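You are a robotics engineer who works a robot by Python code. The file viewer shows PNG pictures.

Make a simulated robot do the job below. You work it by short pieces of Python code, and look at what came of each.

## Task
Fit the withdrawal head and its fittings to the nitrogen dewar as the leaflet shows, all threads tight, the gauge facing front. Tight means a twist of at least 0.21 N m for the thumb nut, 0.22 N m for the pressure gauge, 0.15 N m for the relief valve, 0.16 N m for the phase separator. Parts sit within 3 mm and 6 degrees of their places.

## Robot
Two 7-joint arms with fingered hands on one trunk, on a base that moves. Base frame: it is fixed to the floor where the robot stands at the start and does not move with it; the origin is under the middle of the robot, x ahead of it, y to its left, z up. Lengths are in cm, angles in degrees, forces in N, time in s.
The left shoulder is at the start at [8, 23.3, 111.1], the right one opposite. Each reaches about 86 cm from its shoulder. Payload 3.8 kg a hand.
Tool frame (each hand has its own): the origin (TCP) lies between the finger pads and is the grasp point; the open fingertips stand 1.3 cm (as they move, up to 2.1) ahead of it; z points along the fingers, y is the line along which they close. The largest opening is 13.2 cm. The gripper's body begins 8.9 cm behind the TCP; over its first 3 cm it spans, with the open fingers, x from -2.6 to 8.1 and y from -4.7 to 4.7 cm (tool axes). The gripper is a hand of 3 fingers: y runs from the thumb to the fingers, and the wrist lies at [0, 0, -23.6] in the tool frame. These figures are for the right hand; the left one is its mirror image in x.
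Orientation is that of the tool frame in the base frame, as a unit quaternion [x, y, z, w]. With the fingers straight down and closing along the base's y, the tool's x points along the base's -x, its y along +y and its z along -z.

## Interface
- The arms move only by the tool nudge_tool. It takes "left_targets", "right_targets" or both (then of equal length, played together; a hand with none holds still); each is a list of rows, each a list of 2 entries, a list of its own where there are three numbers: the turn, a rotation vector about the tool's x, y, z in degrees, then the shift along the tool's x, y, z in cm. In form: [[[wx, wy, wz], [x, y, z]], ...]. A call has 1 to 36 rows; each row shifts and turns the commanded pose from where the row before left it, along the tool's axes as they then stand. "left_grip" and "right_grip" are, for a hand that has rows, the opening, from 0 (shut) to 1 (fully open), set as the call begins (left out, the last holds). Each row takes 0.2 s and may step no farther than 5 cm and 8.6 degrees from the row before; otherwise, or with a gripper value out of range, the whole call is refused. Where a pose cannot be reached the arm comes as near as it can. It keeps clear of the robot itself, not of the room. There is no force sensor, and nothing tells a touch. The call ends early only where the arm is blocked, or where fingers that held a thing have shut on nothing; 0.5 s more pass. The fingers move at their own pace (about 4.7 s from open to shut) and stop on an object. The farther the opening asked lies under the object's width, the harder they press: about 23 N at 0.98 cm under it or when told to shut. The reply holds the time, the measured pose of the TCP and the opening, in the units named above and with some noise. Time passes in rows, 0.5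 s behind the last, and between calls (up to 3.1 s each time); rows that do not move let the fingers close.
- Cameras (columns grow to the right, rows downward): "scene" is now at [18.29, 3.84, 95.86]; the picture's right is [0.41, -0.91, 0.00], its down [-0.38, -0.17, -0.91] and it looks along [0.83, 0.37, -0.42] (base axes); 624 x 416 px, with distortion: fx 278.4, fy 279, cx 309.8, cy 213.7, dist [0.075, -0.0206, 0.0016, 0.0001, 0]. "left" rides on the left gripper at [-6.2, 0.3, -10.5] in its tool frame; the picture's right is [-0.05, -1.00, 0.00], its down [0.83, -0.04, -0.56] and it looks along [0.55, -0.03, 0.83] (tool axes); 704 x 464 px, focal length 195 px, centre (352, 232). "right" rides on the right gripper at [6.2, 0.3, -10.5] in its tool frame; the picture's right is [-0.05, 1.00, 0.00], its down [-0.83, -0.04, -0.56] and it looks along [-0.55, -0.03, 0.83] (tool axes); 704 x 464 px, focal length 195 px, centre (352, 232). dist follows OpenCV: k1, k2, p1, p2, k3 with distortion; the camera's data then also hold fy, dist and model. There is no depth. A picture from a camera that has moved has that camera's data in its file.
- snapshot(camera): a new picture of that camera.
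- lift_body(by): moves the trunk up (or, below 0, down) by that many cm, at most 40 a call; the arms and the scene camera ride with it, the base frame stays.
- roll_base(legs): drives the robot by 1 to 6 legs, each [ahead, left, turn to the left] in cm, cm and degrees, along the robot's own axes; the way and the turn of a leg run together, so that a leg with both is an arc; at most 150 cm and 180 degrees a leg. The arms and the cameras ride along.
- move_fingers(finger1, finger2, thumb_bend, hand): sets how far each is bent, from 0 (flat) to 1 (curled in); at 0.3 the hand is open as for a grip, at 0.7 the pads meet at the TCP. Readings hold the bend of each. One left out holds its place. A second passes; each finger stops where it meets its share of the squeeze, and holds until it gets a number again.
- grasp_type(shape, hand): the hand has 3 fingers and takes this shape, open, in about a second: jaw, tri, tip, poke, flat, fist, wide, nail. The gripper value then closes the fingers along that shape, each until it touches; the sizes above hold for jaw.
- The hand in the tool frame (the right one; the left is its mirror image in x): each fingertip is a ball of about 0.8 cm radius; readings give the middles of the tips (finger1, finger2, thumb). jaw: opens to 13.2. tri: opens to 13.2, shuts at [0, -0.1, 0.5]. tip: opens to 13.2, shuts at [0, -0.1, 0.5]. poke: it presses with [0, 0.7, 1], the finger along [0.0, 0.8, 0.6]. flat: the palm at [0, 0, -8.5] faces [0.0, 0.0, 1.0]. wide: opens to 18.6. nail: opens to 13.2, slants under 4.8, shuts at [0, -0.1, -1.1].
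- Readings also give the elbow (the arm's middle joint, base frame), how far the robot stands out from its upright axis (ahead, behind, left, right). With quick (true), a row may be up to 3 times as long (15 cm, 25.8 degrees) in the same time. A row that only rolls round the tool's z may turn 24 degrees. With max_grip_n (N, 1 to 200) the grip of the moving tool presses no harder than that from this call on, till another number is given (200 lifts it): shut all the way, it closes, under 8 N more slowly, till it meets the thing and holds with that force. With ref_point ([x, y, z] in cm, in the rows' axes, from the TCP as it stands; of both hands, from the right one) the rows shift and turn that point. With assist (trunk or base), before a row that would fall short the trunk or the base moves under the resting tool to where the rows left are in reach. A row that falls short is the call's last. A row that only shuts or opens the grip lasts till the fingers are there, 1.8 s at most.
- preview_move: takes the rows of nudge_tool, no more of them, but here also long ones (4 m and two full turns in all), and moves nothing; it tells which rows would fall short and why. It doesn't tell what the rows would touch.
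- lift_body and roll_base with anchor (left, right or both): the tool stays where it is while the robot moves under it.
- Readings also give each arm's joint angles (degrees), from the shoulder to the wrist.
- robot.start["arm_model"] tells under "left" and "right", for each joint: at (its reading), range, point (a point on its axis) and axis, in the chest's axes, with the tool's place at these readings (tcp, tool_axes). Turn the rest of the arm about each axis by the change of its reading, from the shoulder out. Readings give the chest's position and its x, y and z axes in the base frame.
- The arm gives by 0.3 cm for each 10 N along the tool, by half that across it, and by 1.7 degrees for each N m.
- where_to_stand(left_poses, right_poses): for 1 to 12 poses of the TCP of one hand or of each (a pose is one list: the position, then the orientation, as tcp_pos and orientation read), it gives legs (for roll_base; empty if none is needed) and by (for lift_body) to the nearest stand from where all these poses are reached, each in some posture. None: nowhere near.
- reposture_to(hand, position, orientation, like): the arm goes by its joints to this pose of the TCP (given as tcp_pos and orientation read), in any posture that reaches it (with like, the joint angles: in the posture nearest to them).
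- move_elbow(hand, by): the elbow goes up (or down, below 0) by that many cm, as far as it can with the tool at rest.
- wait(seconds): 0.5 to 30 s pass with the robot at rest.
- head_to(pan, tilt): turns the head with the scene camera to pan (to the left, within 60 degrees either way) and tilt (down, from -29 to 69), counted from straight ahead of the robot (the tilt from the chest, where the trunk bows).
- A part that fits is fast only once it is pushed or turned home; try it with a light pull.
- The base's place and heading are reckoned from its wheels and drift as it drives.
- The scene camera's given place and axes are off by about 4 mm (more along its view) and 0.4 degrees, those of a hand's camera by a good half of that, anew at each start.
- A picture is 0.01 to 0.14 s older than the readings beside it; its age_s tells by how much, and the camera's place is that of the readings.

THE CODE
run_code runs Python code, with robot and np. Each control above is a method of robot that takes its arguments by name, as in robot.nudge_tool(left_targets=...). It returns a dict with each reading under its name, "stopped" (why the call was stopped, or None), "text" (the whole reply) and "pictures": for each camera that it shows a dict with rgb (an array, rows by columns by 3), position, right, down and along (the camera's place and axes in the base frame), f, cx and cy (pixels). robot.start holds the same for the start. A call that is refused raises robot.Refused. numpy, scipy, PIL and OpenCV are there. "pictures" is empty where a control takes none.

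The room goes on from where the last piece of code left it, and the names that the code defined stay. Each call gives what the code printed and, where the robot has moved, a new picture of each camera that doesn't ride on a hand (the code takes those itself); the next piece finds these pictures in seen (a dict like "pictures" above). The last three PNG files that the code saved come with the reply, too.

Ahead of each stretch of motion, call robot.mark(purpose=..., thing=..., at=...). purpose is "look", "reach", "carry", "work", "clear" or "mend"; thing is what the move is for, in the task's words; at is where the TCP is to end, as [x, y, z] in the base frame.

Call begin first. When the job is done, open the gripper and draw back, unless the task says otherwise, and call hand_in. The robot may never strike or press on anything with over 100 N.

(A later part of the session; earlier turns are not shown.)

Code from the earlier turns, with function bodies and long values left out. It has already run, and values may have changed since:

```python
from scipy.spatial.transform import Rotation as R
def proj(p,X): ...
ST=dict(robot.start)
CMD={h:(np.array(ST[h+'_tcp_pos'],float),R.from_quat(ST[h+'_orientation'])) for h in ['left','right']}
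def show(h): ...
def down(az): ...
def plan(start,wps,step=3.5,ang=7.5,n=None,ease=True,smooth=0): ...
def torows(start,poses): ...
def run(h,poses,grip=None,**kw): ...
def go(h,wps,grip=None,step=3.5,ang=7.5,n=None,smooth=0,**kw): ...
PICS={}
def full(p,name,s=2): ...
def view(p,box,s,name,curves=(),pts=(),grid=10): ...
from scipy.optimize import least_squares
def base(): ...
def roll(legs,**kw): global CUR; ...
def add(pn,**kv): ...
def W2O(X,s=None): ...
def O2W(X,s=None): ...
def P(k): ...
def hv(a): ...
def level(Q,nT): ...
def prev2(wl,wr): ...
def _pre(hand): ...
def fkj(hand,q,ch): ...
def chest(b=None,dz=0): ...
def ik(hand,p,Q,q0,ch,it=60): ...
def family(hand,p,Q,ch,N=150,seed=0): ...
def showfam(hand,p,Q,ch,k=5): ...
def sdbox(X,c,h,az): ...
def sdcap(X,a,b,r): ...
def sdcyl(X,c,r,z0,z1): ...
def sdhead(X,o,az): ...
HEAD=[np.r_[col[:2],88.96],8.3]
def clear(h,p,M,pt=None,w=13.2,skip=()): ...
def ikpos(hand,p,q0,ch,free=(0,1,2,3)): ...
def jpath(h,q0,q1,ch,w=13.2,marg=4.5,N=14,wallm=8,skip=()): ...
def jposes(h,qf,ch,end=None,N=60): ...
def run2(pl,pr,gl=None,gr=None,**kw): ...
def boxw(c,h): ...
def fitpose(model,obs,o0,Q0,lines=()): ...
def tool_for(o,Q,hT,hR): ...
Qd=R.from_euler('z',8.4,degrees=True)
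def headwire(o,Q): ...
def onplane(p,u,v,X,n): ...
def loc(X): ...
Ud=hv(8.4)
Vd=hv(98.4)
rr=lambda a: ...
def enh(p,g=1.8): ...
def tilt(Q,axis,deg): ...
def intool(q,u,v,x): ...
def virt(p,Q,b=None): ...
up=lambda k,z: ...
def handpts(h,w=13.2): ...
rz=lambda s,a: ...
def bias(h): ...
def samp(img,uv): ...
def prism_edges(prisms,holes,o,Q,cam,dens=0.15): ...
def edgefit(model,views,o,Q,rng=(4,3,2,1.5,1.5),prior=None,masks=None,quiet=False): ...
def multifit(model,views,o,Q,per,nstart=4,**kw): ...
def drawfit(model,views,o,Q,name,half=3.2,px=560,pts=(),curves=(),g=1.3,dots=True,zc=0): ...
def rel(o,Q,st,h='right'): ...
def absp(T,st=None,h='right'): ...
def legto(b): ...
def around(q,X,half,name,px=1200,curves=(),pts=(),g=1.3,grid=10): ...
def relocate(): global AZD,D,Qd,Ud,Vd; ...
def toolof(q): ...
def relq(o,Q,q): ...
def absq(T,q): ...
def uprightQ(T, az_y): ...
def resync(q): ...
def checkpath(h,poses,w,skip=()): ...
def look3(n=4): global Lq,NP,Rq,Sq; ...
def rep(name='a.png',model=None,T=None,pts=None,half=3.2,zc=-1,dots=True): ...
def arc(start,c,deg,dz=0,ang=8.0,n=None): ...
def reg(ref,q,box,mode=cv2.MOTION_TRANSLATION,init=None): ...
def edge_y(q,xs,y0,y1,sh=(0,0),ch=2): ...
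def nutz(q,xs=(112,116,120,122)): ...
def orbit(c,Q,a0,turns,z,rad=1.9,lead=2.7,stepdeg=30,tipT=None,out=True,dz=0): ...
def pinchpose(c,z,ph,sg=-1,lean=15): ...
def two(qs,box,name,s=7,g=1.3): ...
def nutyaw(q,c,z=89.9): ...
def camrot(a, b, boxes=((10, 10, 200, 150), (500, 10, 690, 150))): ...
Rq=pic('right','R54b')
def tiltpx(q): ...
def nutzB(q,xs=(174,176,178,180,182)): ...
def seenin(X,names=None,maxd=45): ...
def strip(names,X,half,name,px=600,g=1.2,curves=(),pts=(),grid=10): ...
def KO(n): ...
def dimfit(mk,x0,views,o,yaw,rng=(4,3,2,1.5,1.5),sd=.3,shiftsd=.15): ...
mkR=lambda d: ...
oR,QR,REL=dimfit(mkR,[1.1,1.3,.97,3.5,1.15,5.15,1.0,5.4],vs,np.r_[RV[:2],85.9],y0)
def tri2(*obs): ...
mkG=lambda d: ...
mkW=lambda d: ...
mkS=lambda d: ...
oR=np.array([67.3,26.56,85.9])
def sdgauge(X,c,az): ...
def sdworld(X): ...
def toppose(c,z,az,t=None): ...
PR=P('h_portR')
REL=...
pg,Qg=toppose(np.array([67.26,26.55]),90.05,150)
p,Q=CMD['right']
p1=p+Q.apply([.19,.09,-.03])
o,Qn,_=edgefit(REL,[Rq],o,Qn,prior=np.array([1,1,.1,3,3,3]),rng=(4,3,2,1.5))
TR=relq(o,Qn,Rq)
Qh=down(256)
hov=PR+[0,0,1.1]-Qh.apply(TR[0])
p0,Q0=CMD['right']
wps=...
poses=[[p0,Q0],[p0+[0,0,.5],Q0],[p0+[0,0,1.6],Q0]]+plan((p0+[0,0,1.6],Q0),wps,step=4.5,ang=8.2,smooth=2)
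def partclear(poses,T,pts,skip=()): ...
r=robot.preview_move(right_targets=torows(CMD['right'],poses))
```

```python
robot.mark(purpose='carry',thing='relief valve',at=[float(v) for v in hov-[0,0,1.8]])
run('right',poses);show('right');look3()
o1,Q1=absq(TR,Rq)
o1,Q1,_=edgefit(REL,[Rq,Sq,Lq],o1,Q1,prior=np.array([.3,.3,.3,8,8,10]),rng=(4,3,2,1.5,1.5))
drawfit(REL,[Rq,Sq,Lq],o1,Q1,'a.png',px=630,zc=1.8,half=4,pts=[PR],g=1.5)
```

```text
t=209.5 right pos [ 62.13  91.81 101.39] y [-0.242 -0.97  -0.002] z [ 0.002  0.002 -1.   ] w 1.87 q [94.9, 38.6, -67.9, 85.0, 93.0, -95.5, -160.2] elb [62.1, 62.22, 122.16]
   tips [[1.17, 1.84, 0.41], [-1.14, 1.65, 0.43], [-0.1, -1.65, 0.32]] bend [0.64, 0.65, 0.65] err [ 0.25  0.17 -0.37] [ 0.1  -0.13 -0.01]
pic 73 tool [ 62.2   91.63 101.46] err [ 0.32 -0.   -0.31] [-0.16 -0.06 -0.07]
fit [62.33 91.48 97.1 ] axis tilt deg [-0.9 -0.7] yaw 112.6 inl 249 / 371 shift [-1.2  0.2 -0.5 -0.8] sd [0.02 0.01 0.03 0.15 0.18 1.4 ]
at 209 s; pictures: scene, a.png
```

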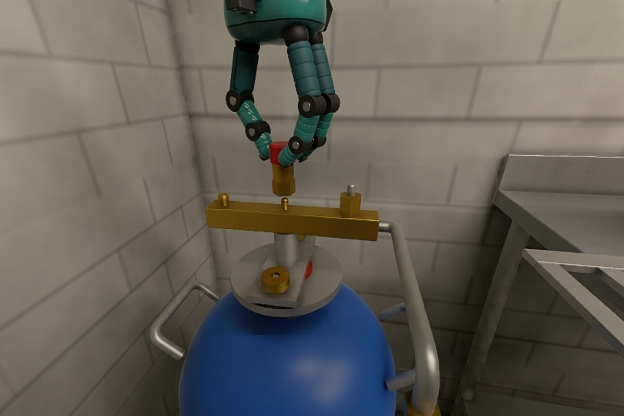

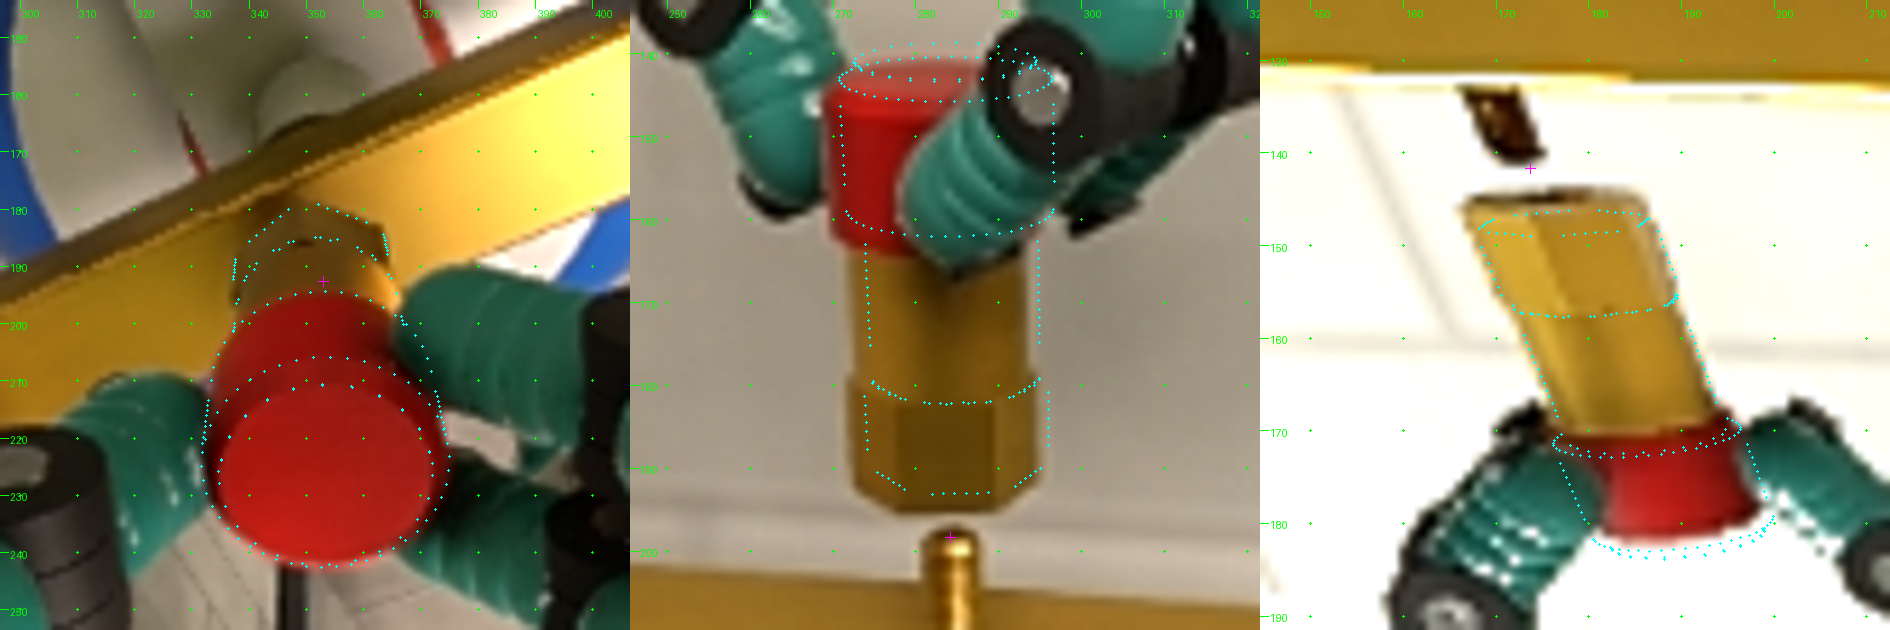

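```python
def shift2d(model,q,o,Q,rng=(4,3,2,1.5,1.2),rot=False,mask=None,sh0=(0,0)):
    A,T=prism_edges(*model,o,Q,q['position'],.08);uv0=proj(q,Q.apply(A)+o);t=proj(q,Q.apply(A+.01*T)+o)-uv0;t/=np.linalg.norm(t,axis=1)[:,None];n=np.stack([-t[:,1],t[:,0]],1);c=proj(q,o)[0]
    f=lambda x:uv0+x[:2]+x[2]*np.c_[-(uv0-c)[:,1],(uv0-c)[:,0]]+x[3]*(uv0-c);x=np.r_[sh0,0,0.]
    for rg_ in rng:
        uv=f(x);s_=np.arange(-rg_,rg_+.01,.1);X=uv[:,None]+n[:,None]*s_[None,:,None]
        g=np.linalg.norm(samp(q['f64'],X+.7*n[:,None])-samp(q['f64'],X-.7*n[:,None]),axis=-1);k=(g*np.exp(-.25*(s_/rg_)**2)).argmax(1);ok=(k>0)&(k<len(s_)-1)&(g.max(1)>12)
        for sg in(-2,0,2):
            cc=samp(q['f64'],uv+sg*n);ok&=~((cc[:,1]>cc[:,0]*1.12+2)&(cc[:,1]>cc[:,2]*.85))
        if mask is not None: ok&=mask(A)
        m=uv+n*s_[k][:,None]
        x=least_squares(lambda y:np.r_[((f(y)-m)*n).sum(1)[ok]/.4,y[2]*(3 if rot else 1e3),y[3]*(10 if rot else 1e3)],x,loss='soft_l1').x
    return c+x[:2],np.degrees(x[2]),x[3],ok.sum()
def offs(views,uvA,uvB,X):
    J=[];e=[]
    for q,a,b in zip(views,uvA,uvB):
        J.append((proj(q,X+.1*np.eye(3))-proj(q,X)).T/.1);e.append(np.array(a)-b)
    J=np.vstack(J);e=np.concatenate(e);d=np.linalg.lstsq(J,e,rcond=None)[0];print('offset',d.round(2),'U,V',round(d@Ud,2),round(d@Vd,2),'res px',(J@d-e).round(2));return d
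PORT=([(16,.37,-1.2,-.08)],[])
def alignR(o1,Q1):
    A=[shift2d(REL,q,o1-[0,0,.25],Q1,rot=True) for q in(Sq,Lq)];print(A);return A
A=alignR(o1,Q1)
B=[shift2d(PORT,q,PR,R.identity(),rng=(2.5,2,1.5,1.2),mask=lambda A:A[:,2]>-.7) for q in(Sq,Lq)];print(B)
d=offs([Sq,Lq],[a[0] for a in A],[b[0] for b in B],PR)
view(enh(Sq,1.5),(266,176,302,214),22,'a.png',grid=2)
view(enh(Lq,1.1),(160,126,196,162),22,'b.png',grid=2)
view(enh(Rq,1.5),(240,110,480,270),5.5,'c.png',curves=headwire(HEAD[0],Qd)[1:2])
```

```text
[(array([283.545, 191.907]), np.float64(-0.2834801501822848), np.float64(0.04169803772734719), np.int64(204)), (array([175.957, 144.746]), np.float64(-0.4256869600367595), np.float64(0.029648495024844446), np.int64(301))]
[(array([284.025, 198.873]), np.float64(-0.0009231051409927825), np.float64(7.495232445021707e-06), np.int64(29)), (array([172.636, 141.223]), np.float64(0.0010654787189498013), np.float64(-4.558951378115831e-05), np.int64(22))]
offset [0.32 0.12 0.6 ] U,V 0.33 0.07 res px [0.39 0.65 0.48 0.56]
at 209 s; pictures: a.png, b.png, c.png
```

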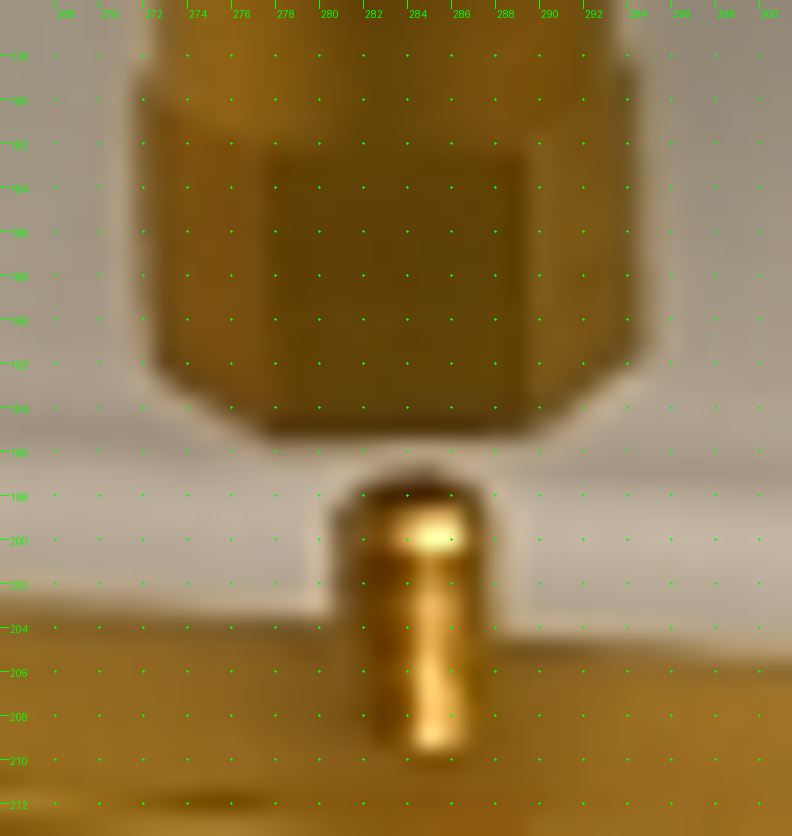

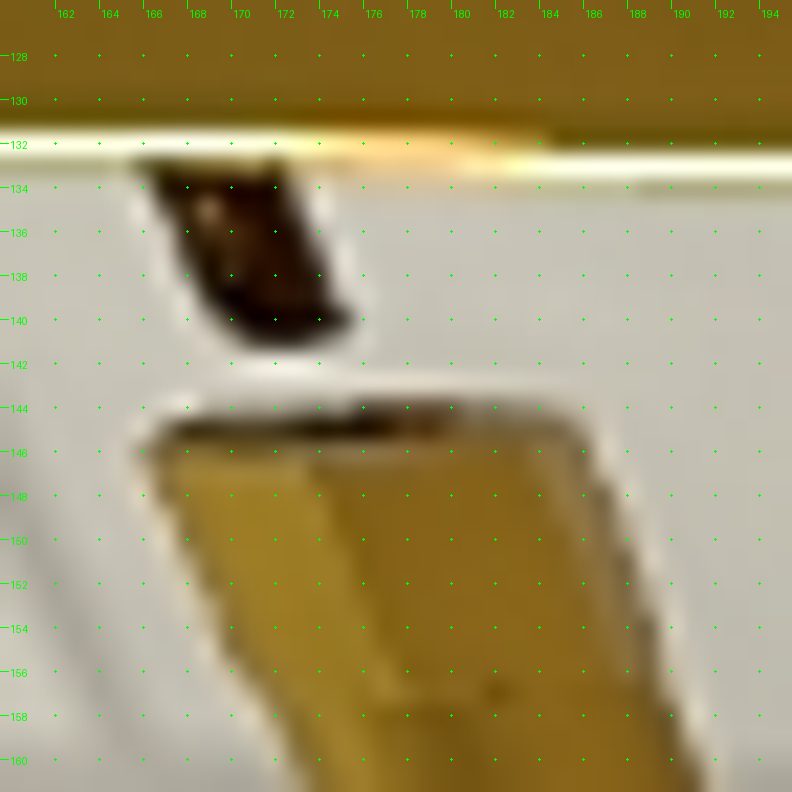

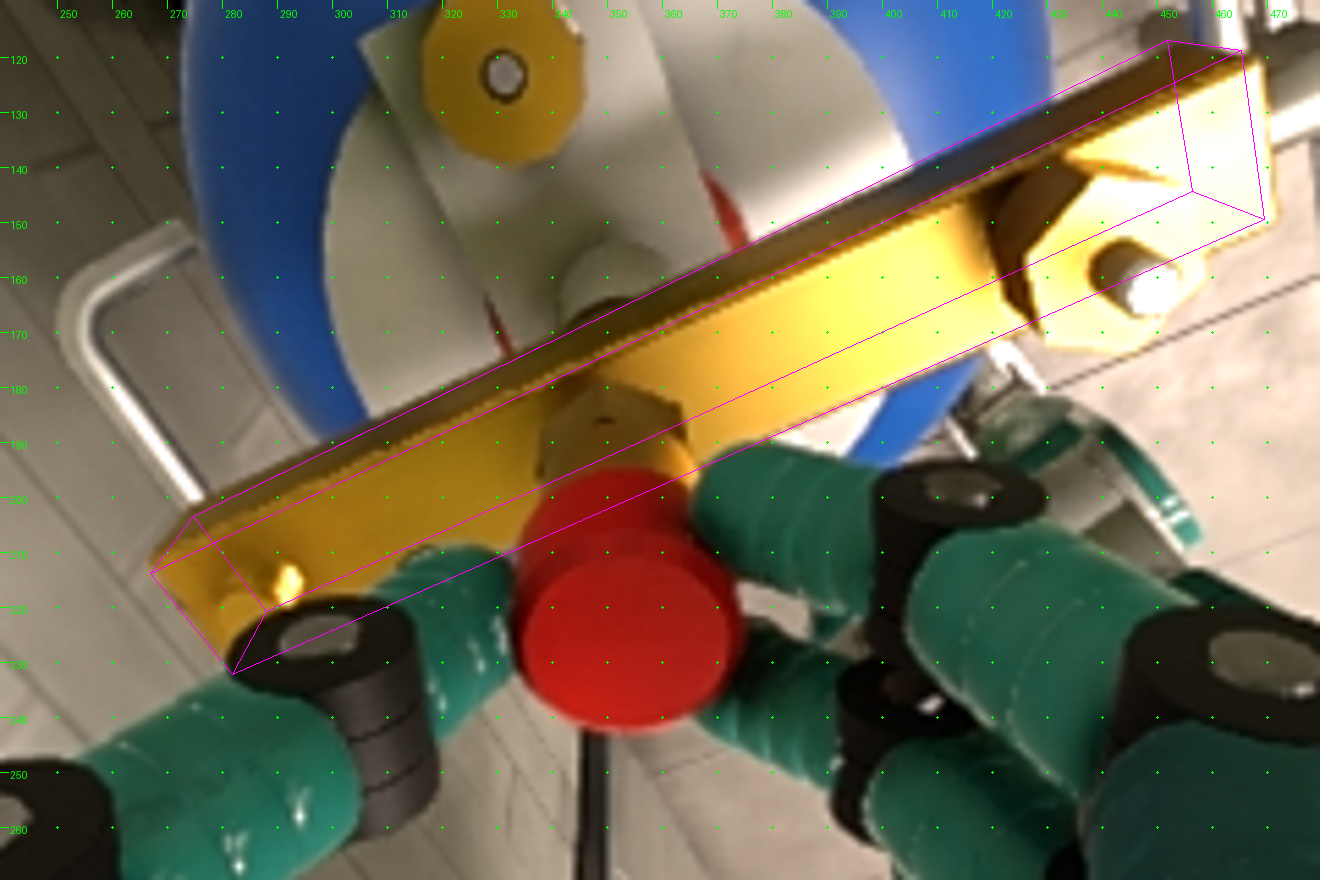

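```python
REL=([(n,r*1.035,a*1.035,b*1.035) for n,r,a,b in REL[0]],[])
p,Q=CMD['right'];p1=p-.26*Ud-.09*Vd-[0,0,.3]
run('right',[[p1,Q]]);show('right');look3()
o1=PR+[0,0,.3]
A=[shift2d(REL,q,o1,Q1,rot=True) for q in(Sq,Lq)];print(A)
B=[shift2d(PORT,q,PR,R.identity(),rng=(2.5,2,1.5,1.2),mask=lambda A:(A[:,2]>-.9)&(A[:,2]<-.15)) for q in(Sq,Lq)];print(B)
B0=[np.array([284.025,198.6])+reg(PICS['S73'],Sq,(335,178,385,245)),np.array([172.636,141.223])+reg(PICS['L73'],Lq,(200,105,250,140))];print(B0)
d=offs([Sq,Lq],[a[0] for a in A],B0,PR)
ims=[view(enh(Sq,1.5),(266,176,302,214),22,'a.png',grid=2),view(enh(Lq,1.1),(160,126,196,162),22,'b.png',grid=2)]
```

```text
t=210.0 right pos [ 61.82  91.73 101.02] y [-0.242 -0.97  -0.002] z [ 0.002  0.002 -1.   ] w 1.87 q [94.9, 38.9, -69.1, 85.8, 93.5, -94.3, -159.7] elb [62.09, 61.62, 122.34]
   tips [[1.17, 1.84, 0.41], [-1.14, 1.65, 0.43], [-0.1, -1.65, 0.32]] bend [0.64, 0.65, 0.65] err [ 0.18  0.22 -0.44] [ 0.1  -0.13 -0.01]
pic 74 tool [ 62.    91.66 101.11] err [ 0.36  0.15 -0.36] [ 0.   -0.11 -0.08]
[(array([283.935, 197.389]), np.float64(0.3531883347175074), np.float64(-0.007832419204838757), np.int64(224)), (array([173.339, 143.196]), np.float64(-0.19007919089609318), np.float64(-2.5921411599450063e-06), np.int64(311))]
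[(array([  117.882, -3504.262]), np.float64(8.448794393510157e-09), np.float64(1.3655789579774362e-11), np.int64(0)), (array([164.685, 125.711]), np.float64(1.6405904795877472e-06), np.float64(3.3531619532655824e-14), np.int64(0))]
[array([283.586, 199.663]), array([173.121, 141.914])]
offset [ 0.05 -0.05  0.21] U,V 0.05 -0.06 res px [0.18 0.29 0.22 0.25]
at 210 s; pictures: scene, a.png, b.png
```

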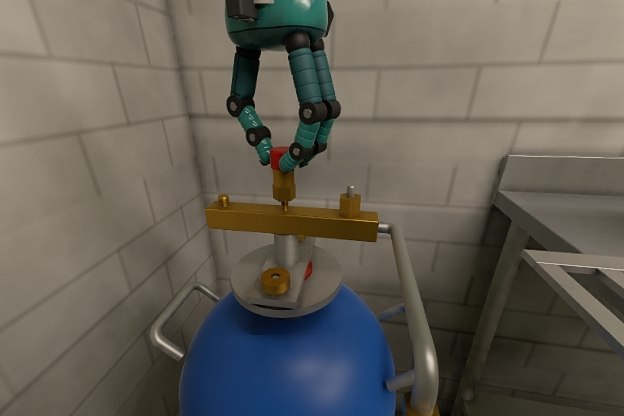

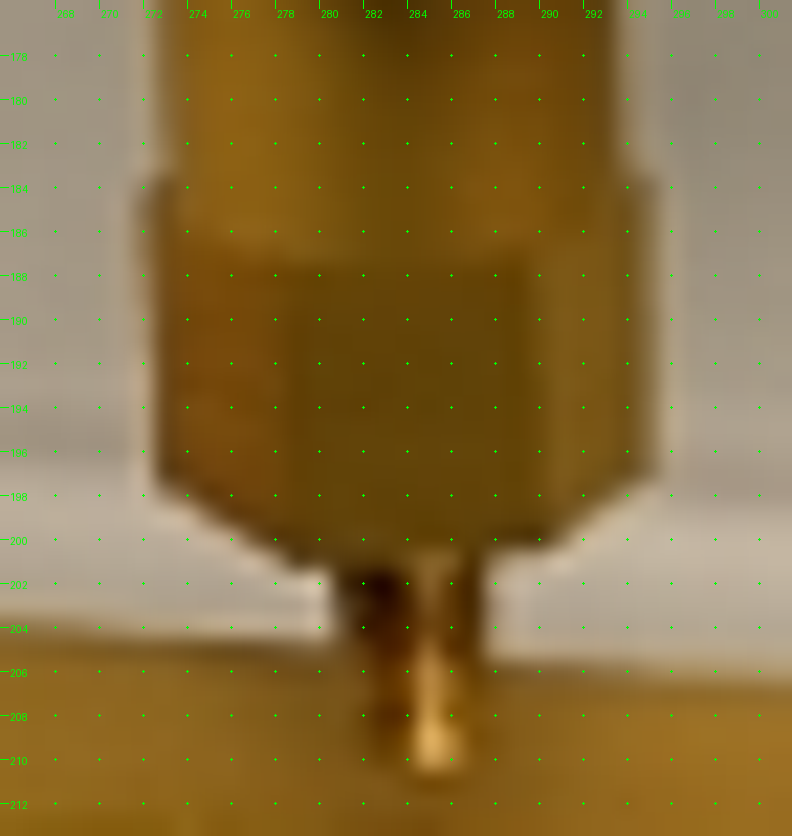

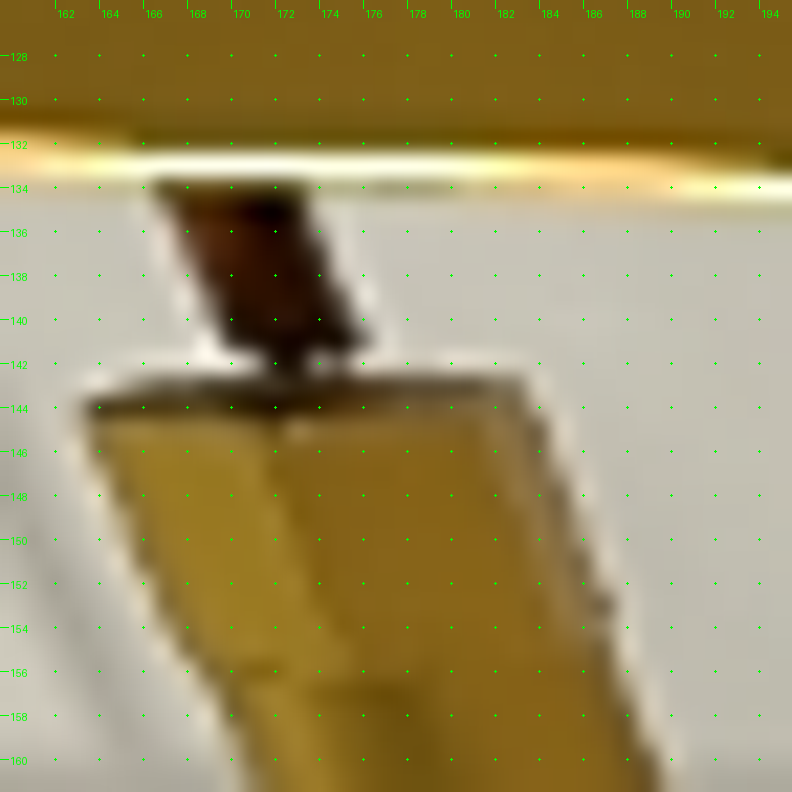

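```python
def relpos(Q1,z=0):
    A=[shift2d(REL,q,PR+[0,0,z],Q1,rot=True,mask=lambda A:A[:,2]>1.3,sh0=s) for q,s in((Sq,(0,0)),(Lq,(-.5,0)))]
    B0=[np.array([284.025,198.6])+reg(PICS['S73'],Sq,(335,178,385,245)),np.array([172.636,141.223])+reg(PICS['L73'],Lq,(200,105,250,134))]
    print([(round(a[1],1),round(a[2],3),int(a[3])) for a in A]);return offs([Sq,Lq],[a[0] for a in A],B0,PR)
p,Q=CMD['right'];p1=p+.03*Vd
run('right',[[p1-[0,0,z],Q] for z in(.2,.45,.7,.9)]);show('right');look3()
d=relpos(Q1,-.65)
o2,Q2=absq(TR,Rq);drawfit(REL,[Rq,Sq,Lq],PR+d,Q1,'a.png',px=630,zc=1.8,half=4,g=1.3)
```

```text
t=211.2 right pos [ 61.87  91.8  100.39] y [-0.242 -0.97  -0.002] z [ 0.002  0.002 -1.   ] w 1.87 q [94.2, 38.7, -69.4, 85.9, 92.8, -93.7, -159.5] elb [61.9, 61.92, 122.04]
   tips [[1.17, 1.84, 0.41], [-1.14, 1.65, 0.43], [-0.1, -1.65, 0.32]] bend [0.64, 0.65, 0.65] err [ 0.24  0.26 -0.17] [ 0.1  -0.13 -0.01]
pic 75 tool [ 61.97  91.74 100.28] err [ 0.34  0.2  -0.28] [ 0.03 -0.17 -0.01]
[(np.float64(0.0), np.float64(-0.009), 148), (np.float64(0.5), np.float64(-0.016), 194)]
offset [ 0.07  0.03 -0.58] U,V 0.07 0.02 res px [-0.03 -0.05 -0.04 -0.04]
at 211 s; pictures: scene, a.png
```

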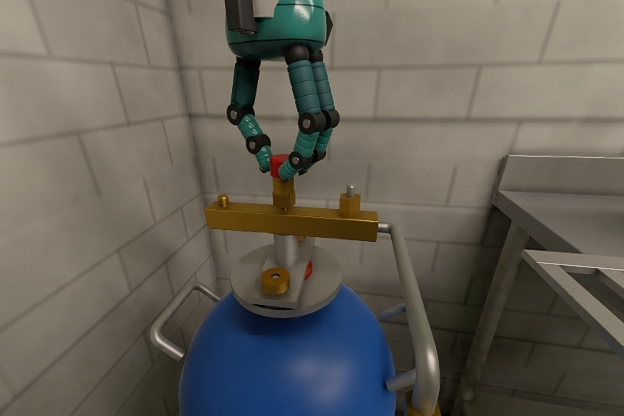

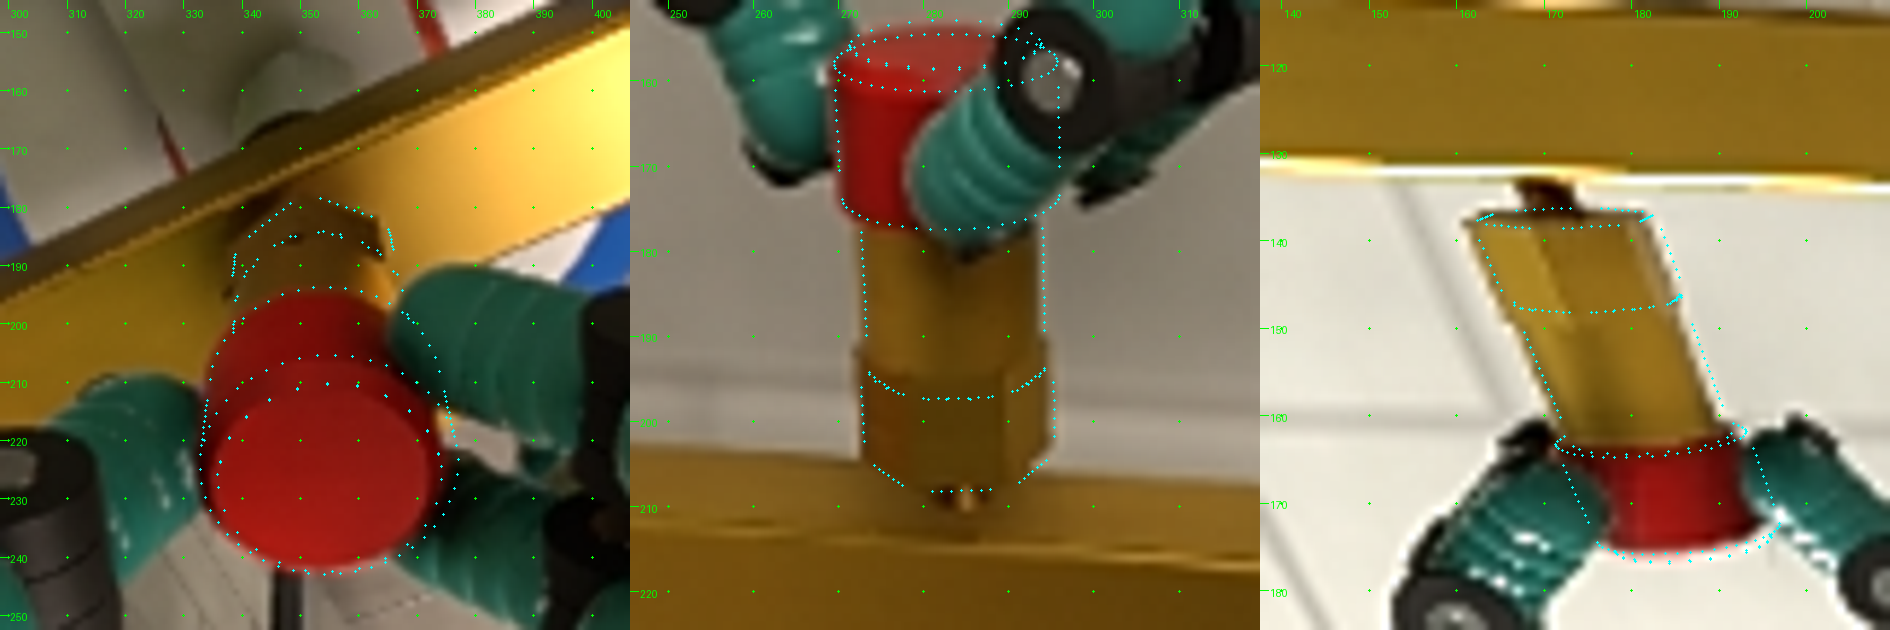

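```python
p,Q=CMD['right'];CR=p+Q.apply([.07,.15,0])
a=[[p-[0,0,.18],Q]];a+=arc(a[-1],CR,-20,n=2);a+=arc(a[-1],CR,-288,dz=-.1,n=12);a+=arc(a[-1],CR,-12,n=1)
print(torows(CMD['right'],a)[4])
robot.mark(purpose='work',thing='relief valve',at=[float(v) for v in a[-1][0]])
try:
    run('right',a);show('right');look3()
    Q1=R.from_euler('z',-320,degrees=True)*Q1;Q1=R.from_euler('z',Q1.as_euler('ZYX')[0])
    d=relpos(Q1,-.75)
    drawfit(REL,[Rq,Sq,Lq],PR+d,Q1,'a.png',px=630,zc=1.8,half=4,g=1.3)
except robot.Refused as e: print(e)
```

```text
[[0.0, 0.0, 24.000000000000004], [0.06706231442637639, -0.015503383661699186, 0.008333333333368389]]
t=214.8 right pos [ 61.61  91.67 100.15] y [ 0.431 -0.902 -0.004] z [-0.001  0.004 -1.   ] w 1.59 q [99.7, 40.6, -77.6, 86.9, 98.4, -87.8, 160.7] elb [62.05, 61.73, 124.74]
   tips [[1.17, 1.84, 0.41], [-1.19, 1.5, 0.65], [-0.1, -1.65, 0.32]] bend [0.64, 0.65, 0.66] err [ 0.07  0.19 -0.13] [ 0.22  0.05 -0.46]
pic 76 tool [ 61.82  91.53 100.08] err [ 0.29  0.05 -0.2 ] [ 0.01 -0.03 -0.42]
[(np.float64(-0.4), np.float64(-0.008), 184), (np.float64(1.2), np.float64(0.002), 167)]
offset [ 0.13  0.02 -0.88] U,V 0.13 0.0 res px [0.09 0.16 0.12 0.14]
at 215 s; pictures: scene, a.png
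```

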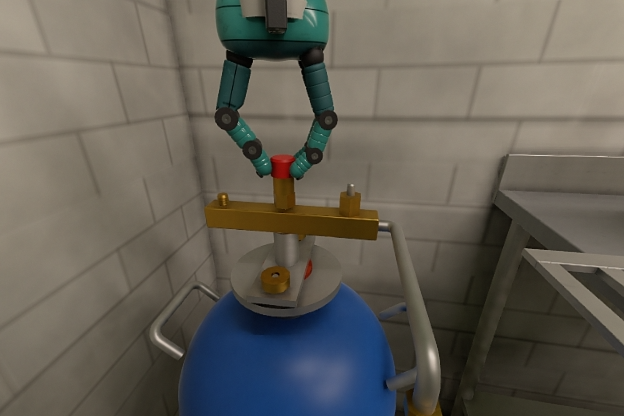

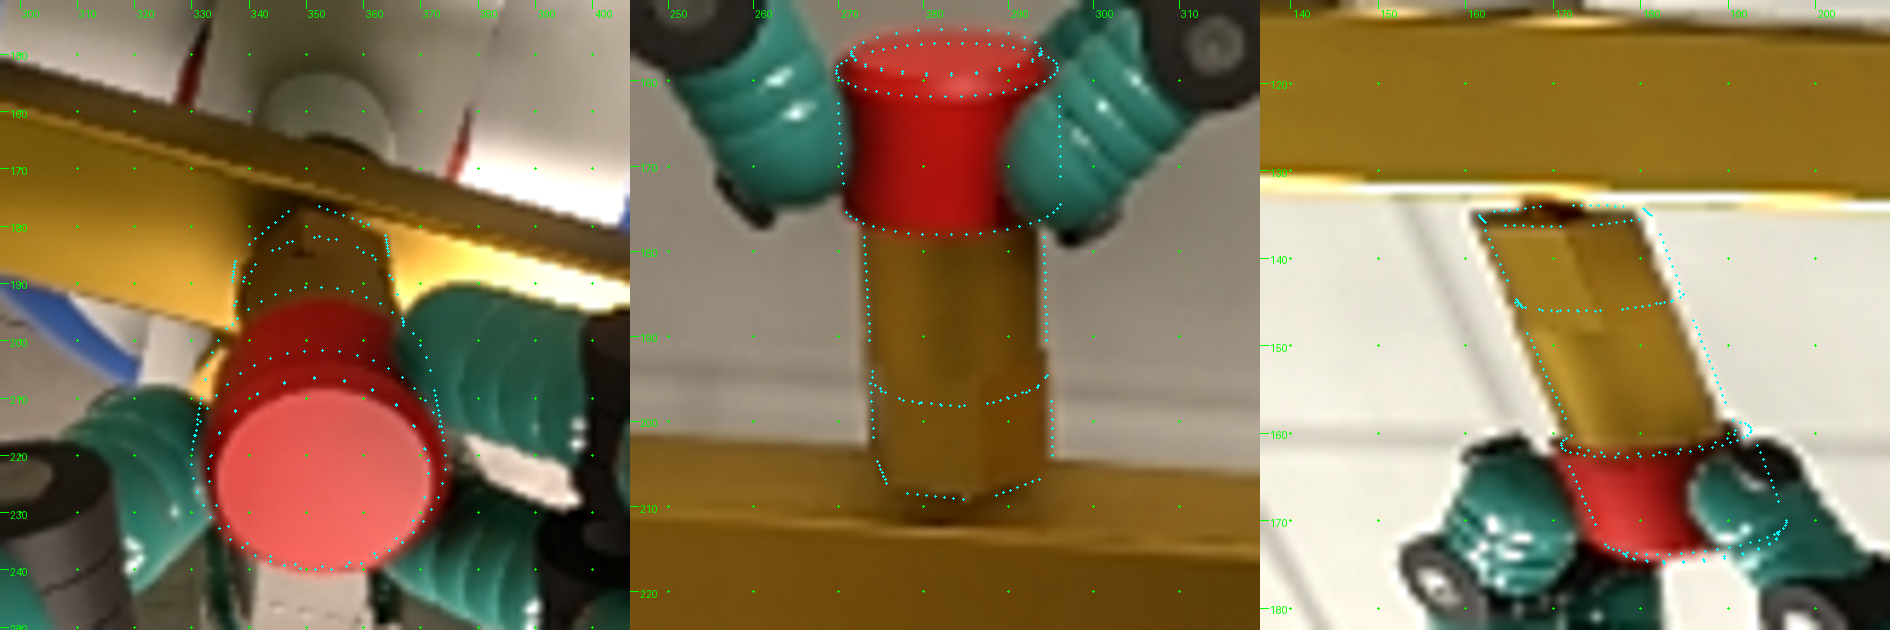

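```python
p,Q=CMD['right'];run('right',[[p+[0,0,.2],Q],[p+[0,0,.4],Q]]);show('right');look3()
d=relpos(Q1,-.75)
drawfit(REL,[Rq,Sq,Lq],PR+d,Q1,'a.png',px=630,zc=1.8,half=4,g=1.3)
```

```text
t=215.5 right pos [ 61.62  91.67 100.2 ] y [ 0.431 -0.902 -0.004] z [-0.001  0.004 -1.   ] w 1.59 q [99.8, 40.6, -77.5, 86.8, 98.5, -87.9, 160.7] elb [62.03, 62.15, 124.4]
   tips [[1.17, 1.84, 0.41], [-1.15, 1.57, 0.58], [-0.1, -1.65, 0.32]] bend [0.64, 0.65, 0.66] err [ 0.08  0.19 -0.48] [ 0.22  0.05 -0.46]
pic 77 tool [ 61.82  91.54 100.13] err [ 0.28  0.06 -0.55] [-0.08  0.03 -0.43]
[(np.float64(-0.3), np.float64(-0.011), 186), (np.float64(1.0), np.float64(0.001), 173)]
offset [ 0.1   0.02 -0.85] U,V 0.1 0.0 res px [0.14 0.24 0.18 0.21]
at 216 s; pictures: scene, a.png
```

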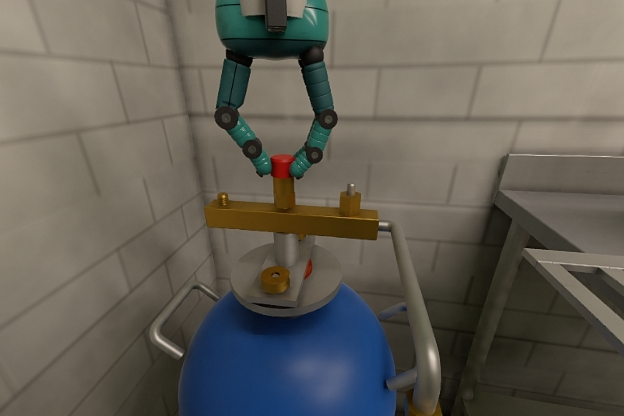

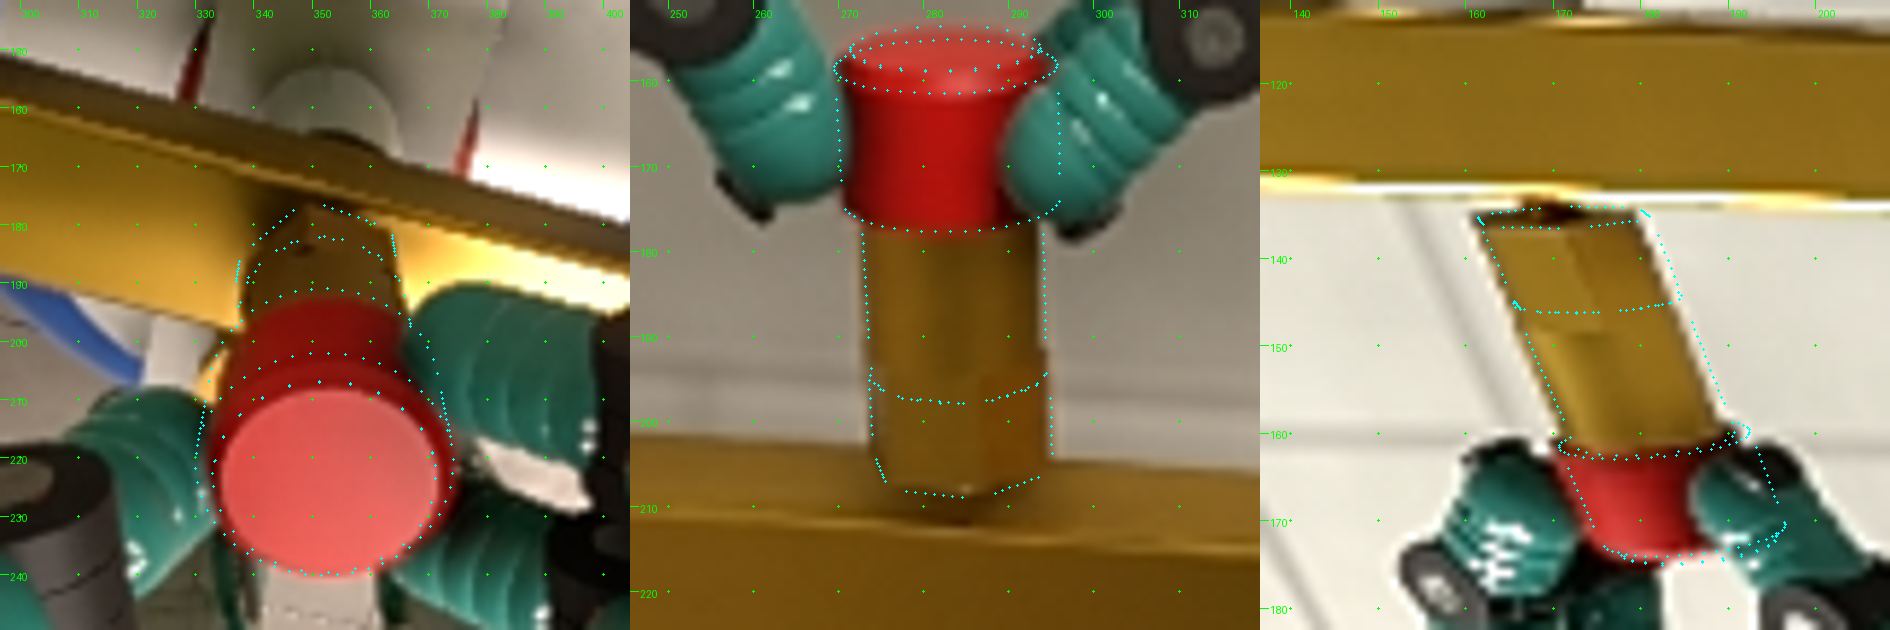

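```python
def spin(start,c,deg,dz=0):
    s=np.sign(deg);A=abs(deg)
    if A<=30: return arc(start,c,deg,dz,ang=12)
    a=arc(start,c,s*10,dz*10/A,n=1);a+=arc(a[-1],c,s*(A-20),dz*(A-20)/A,ang=23.99);return a+arc(a[-1],c,s*10,dz*10/A,n=1)
def rewind(c,deg,w,dz=0,pre=2,h='right'):
    p,Q=CMD[h];a=[[p+[0,0,dz*(i+1)/pre],Q] for i in range(pre)];a+=spin(a[-1],c,deg);r=run(h,a,grip=w/13.2);show(h);return r
def hexyaw(q,o,r=1.2,h=1.24,y0=None):
    M=([(6,r,0,h),(24,r*.92,h,3.5),(24,r*1.1,3.5,5.1)],[]);pr=np.array([.3,.3,.1,.3,.3,50])
    best=max((edgefit(M,[q],o,R.from_euler('z',a,degrees=True),quiet=True,prior=pr) for a in(0,12,24,36,48)),key=lambda t:t[2]);print('yaw mod 60',round(best[1].as_euler('ZYX',degrees=True)[0]%60,1),best[0].round(2),best[2]);return best[:2]
hexyaw(Rq,PR+d)
rewind(CR,320,3.1,dz=-.35)
look3();d=relpos(Q1,-.85);o2,Q2=hexyaw(Rq,PR+d);print('in tool',relq(o2+[0,0,4.2],Q2,Rq)[0])
drawfit(REL,[Rq,Sq,Lq],PR+d,Q1,'a.png',px=630,zc=1.8,half=4,g=1.3)
```

```text
yaw mod 60 34.6 [61.97 91.41 95.27] 70
t=219.3 right pos [ 61.72  91.54 100.12] y [-0.238 -0.971  0.006] z [-0.001 -0.006 -1.   ] w 3.23 q [94.1, 38.6, -69.0, 86.1, 92.7, -94.2, -159.7] elb [62.08, 61.69, 121.71]
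   tips [[1.2, 2.28, 0.45], [-1.19, 2.37, 0.5], [0.05, -2.52, 0.37]] bend [0.61, 0.6, 0.6] err [ 0.09  0.   -0.21] [-0.34  0.04  0.22]
pic 78 tool [ 61.89  91.53 100.06] err [ 0.25 -0.01 -0.27] [-0.31  0.04  0.19]
[(np.float64(0.8), np.float64(-0.011), 186), (np.float64(0.6), np.float64(-0.008), 244)]
offset [ 0.09  0.02 -0.86] U,V 0.09 0.01 res px [0.11 0.19 0.14 0.16]
yaw mod 60 37.1 [61.96 91.54 95.05] 111
in tool [ 0.066 -0.033  0.812]
at 219 s; pictures: scene, a.png
```

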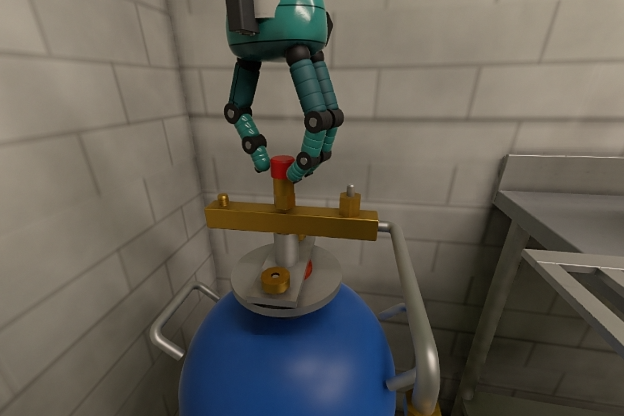

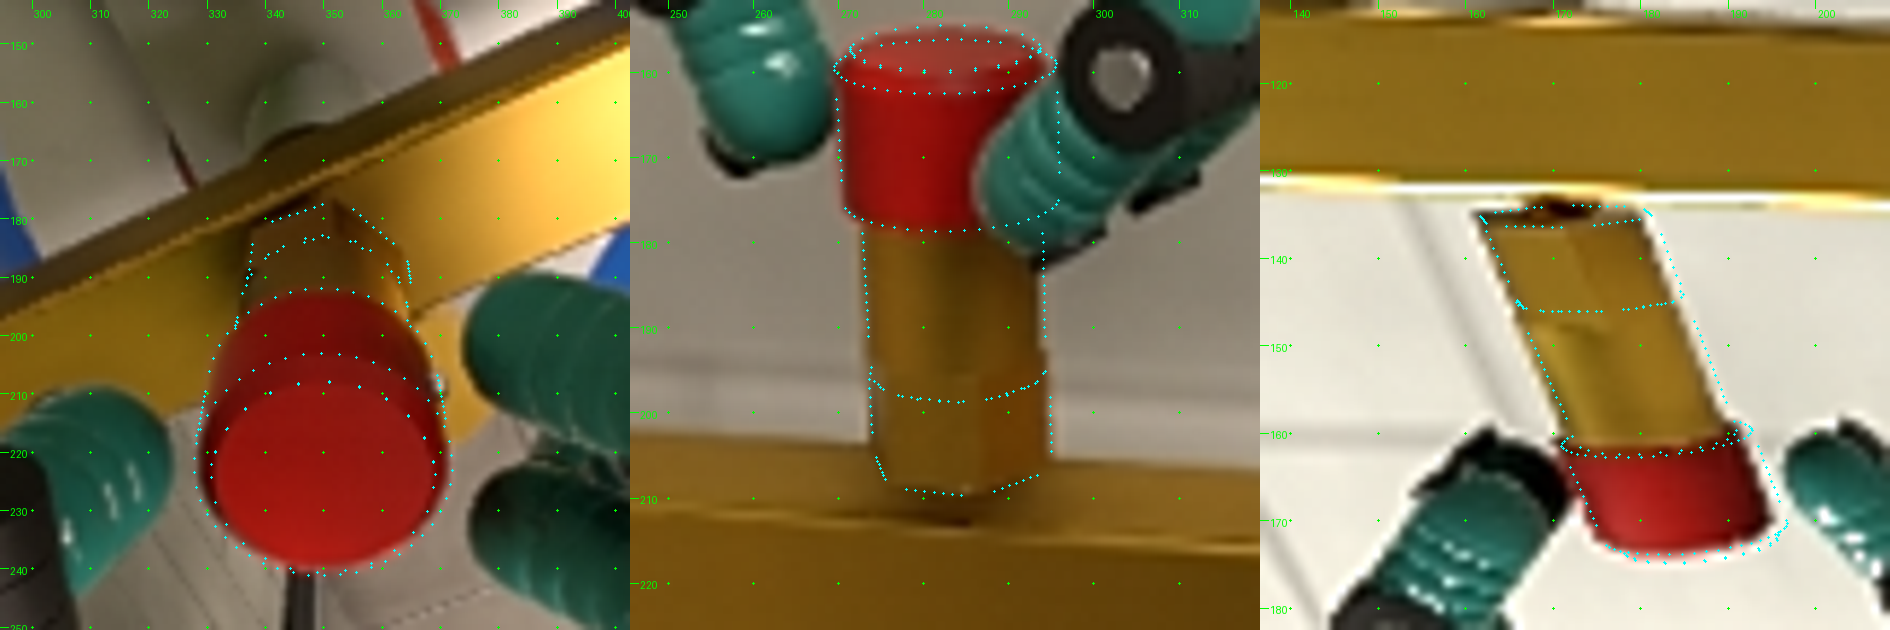

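```python
def stroke(c,deg,dz=0,sh=(0,0,0),nclose=4,N=200,h='right'):
    p,Q=CMD[h];a=[[p+Q.apply(sh),Q]]*nclose;a+=spin(a[-1],c,deg,dz);r=run(h,a,grip=0,max_grip_n=N);show(h);return r
p,Q=CMD['right'];CR=p+Q.apply([.05,-.02,0])
stroke(CR,-320,-.1,sh=(.02,-.1,.05))
look3();d=relpos(Q1,-.95);o2,Q2=hexyaw(Rq,PR+d);print('in tool',relq(o2+[0,0,4.2],Q2,Rq)[0])
drawfit(REL,[Rq,Sq,Lq],PR+d,Q2,'a.png',px=630,zc=1.8,half=4,g=1.3)
```

```text
t=223.5 right pos [61.6  91.6  99.94] y [ 0.433 -0.901  0.007] z [-0.002 -0.009 -1.   ] w 1.74 q [99.2, 40.0, -77.8, 86.1, 98.5, -88.1, 160.3] elb [62.16, 61.95, 124.18]
   tips [[1.18, 1.85, 0.54], [-1.17, 1.21, 0.5], [-0.03, -1.61, 0.3]] bend [0.64, 0.68, 0.65] err [-0.03 -0.   -0.24] [-0.5   0.12 -0.35]
pic 79 tool [61.68 91.54 99.87] err [ 0.05 -0.07 -0.32] [-0.55  0.06 -0.39]
[(np.float64(-0.1), np.float64(-0.013), 188), (np.float64(1.3), np.float64(-0.002), 159)]
offset [ 0.2   0.02 -0.99] U,V 0.2 -0.01 res px [0.11 0.18 0.14 0.16]
yaw mod 60 24.5 [61.95 91.51 95.19] 76
in tool [0.239 0.141 0.477]
at 224 s; pictures: scene, a.png
```

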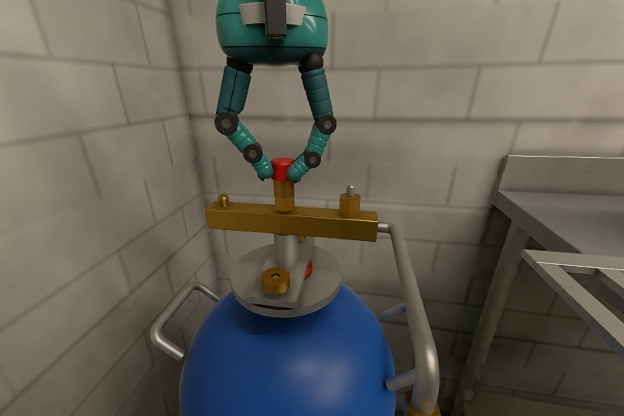

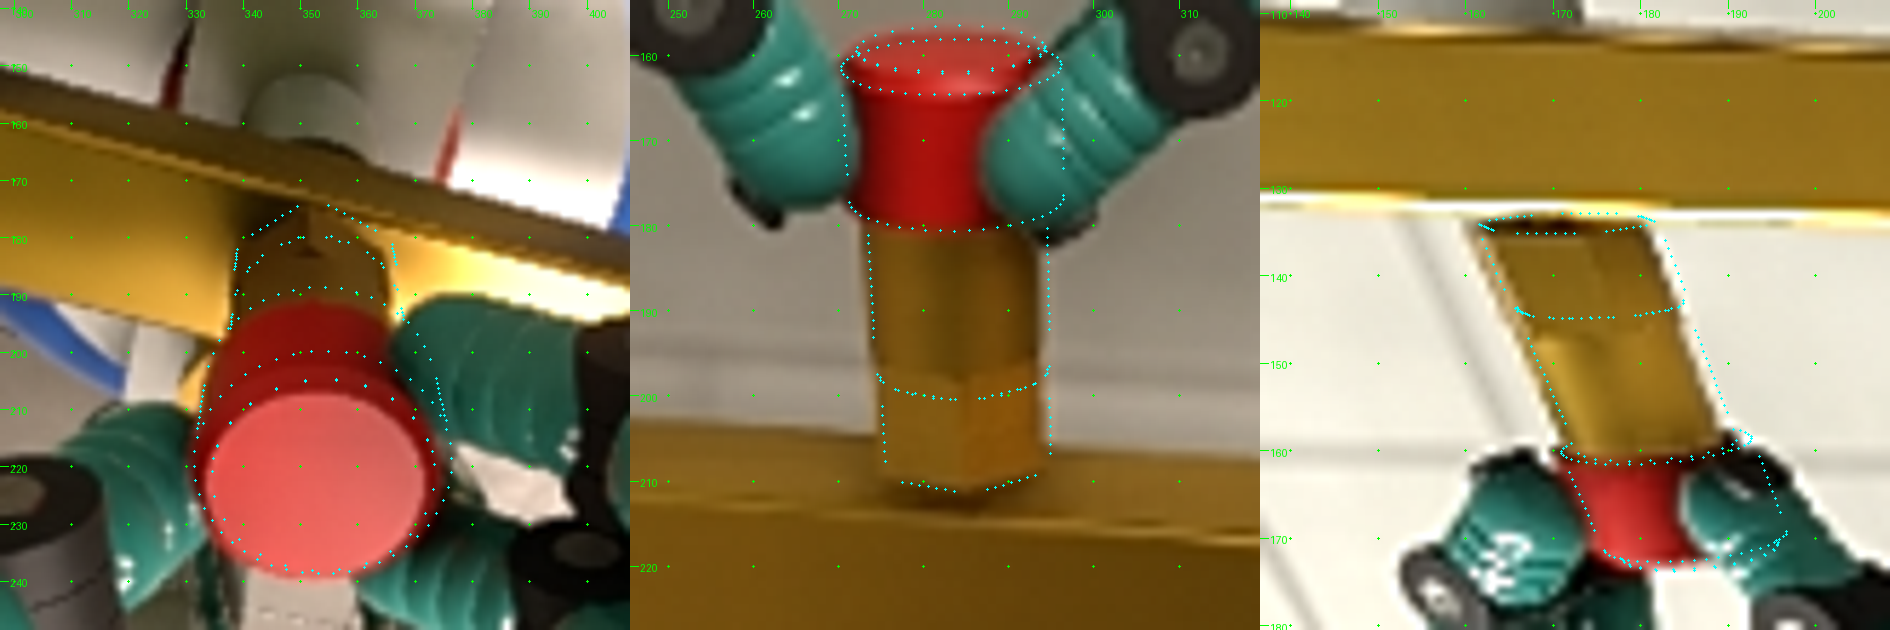

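```python
q7=ST['right_joint angles'][6]
rewind(CR,320,3.1)
CR=CR+[.05,0,0]
stroke(CR,-320,-.1,sh=CMD['right'][1].inv().apply([.05,0,0]))
look3();d=relpos(Q1,-1.1);o2,Q2=hexyaw(Rq,PR+d);print('in tool',relq(o2+[0,0,4.2],Q2,Rq)[0])
drawfit(REL,[Rq,Sq,Lq],PR+d,Q2,'a.png',px=630,zc=1.8,half=4,g=1.3)
```

```text
t=228.2 right pos [ 61.59  91.68 100.02] y [-0.24  -0.971  0.002] z [-0.002 -0.002 -1.   ] w 3.16 q [93.9, 38.5, -69.1, 86.0, 92.6, -94.0, -159.6] elb [62.32, 62.09, 121.55]
   tips [[1.27, 2.38, 0.47], [-1.19, 2.4, 0.49], [-0.03, -2.37, 0.42]] bend [0.61, 0.61, 0.6] err [-0.09  0.05 -0.16] [-0.1   0.13  0.11]
t=233.5 right pos [61.73 91.55 99.87] y [ 0.433 -0.901  0.007] z [-0.    -0.008 -1.   ] w 1.71 q [99.5, 40.2, -77.9, 86.3, 98.4, -88.0, 160.4] elb [62.05, 61.83, 124.43]
   tips [[1.25, 1.74, 0.49], [-1.19, 1.37, 0.42], [0.01, -1.69, 0.46]] bend [0.65, 0.67, 0.65] err [ 0.05 -0.05 -0.21] [-0.47  0.01 -0.35]
pic 80 tool [61.83 91.52 99.83] err [ 0.15 -0.08 -0.25] [-0.53  0.11 -0.43]
[(np.float64(-0.1), np.float64(-0.012), 183), (np.float64(0.5), np.float64(-0.013), 165)]
offset [ 0.11  0.01 -1.04] U,V 0.11 -0.01 res px [0.04 0.07 0.06 0.06]
yaw mod 60 7.7 [62.   91.5  95.17] 84
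in tool [0.143 0.092 0.461]
at 233 s; pictures: scene, a.png
```

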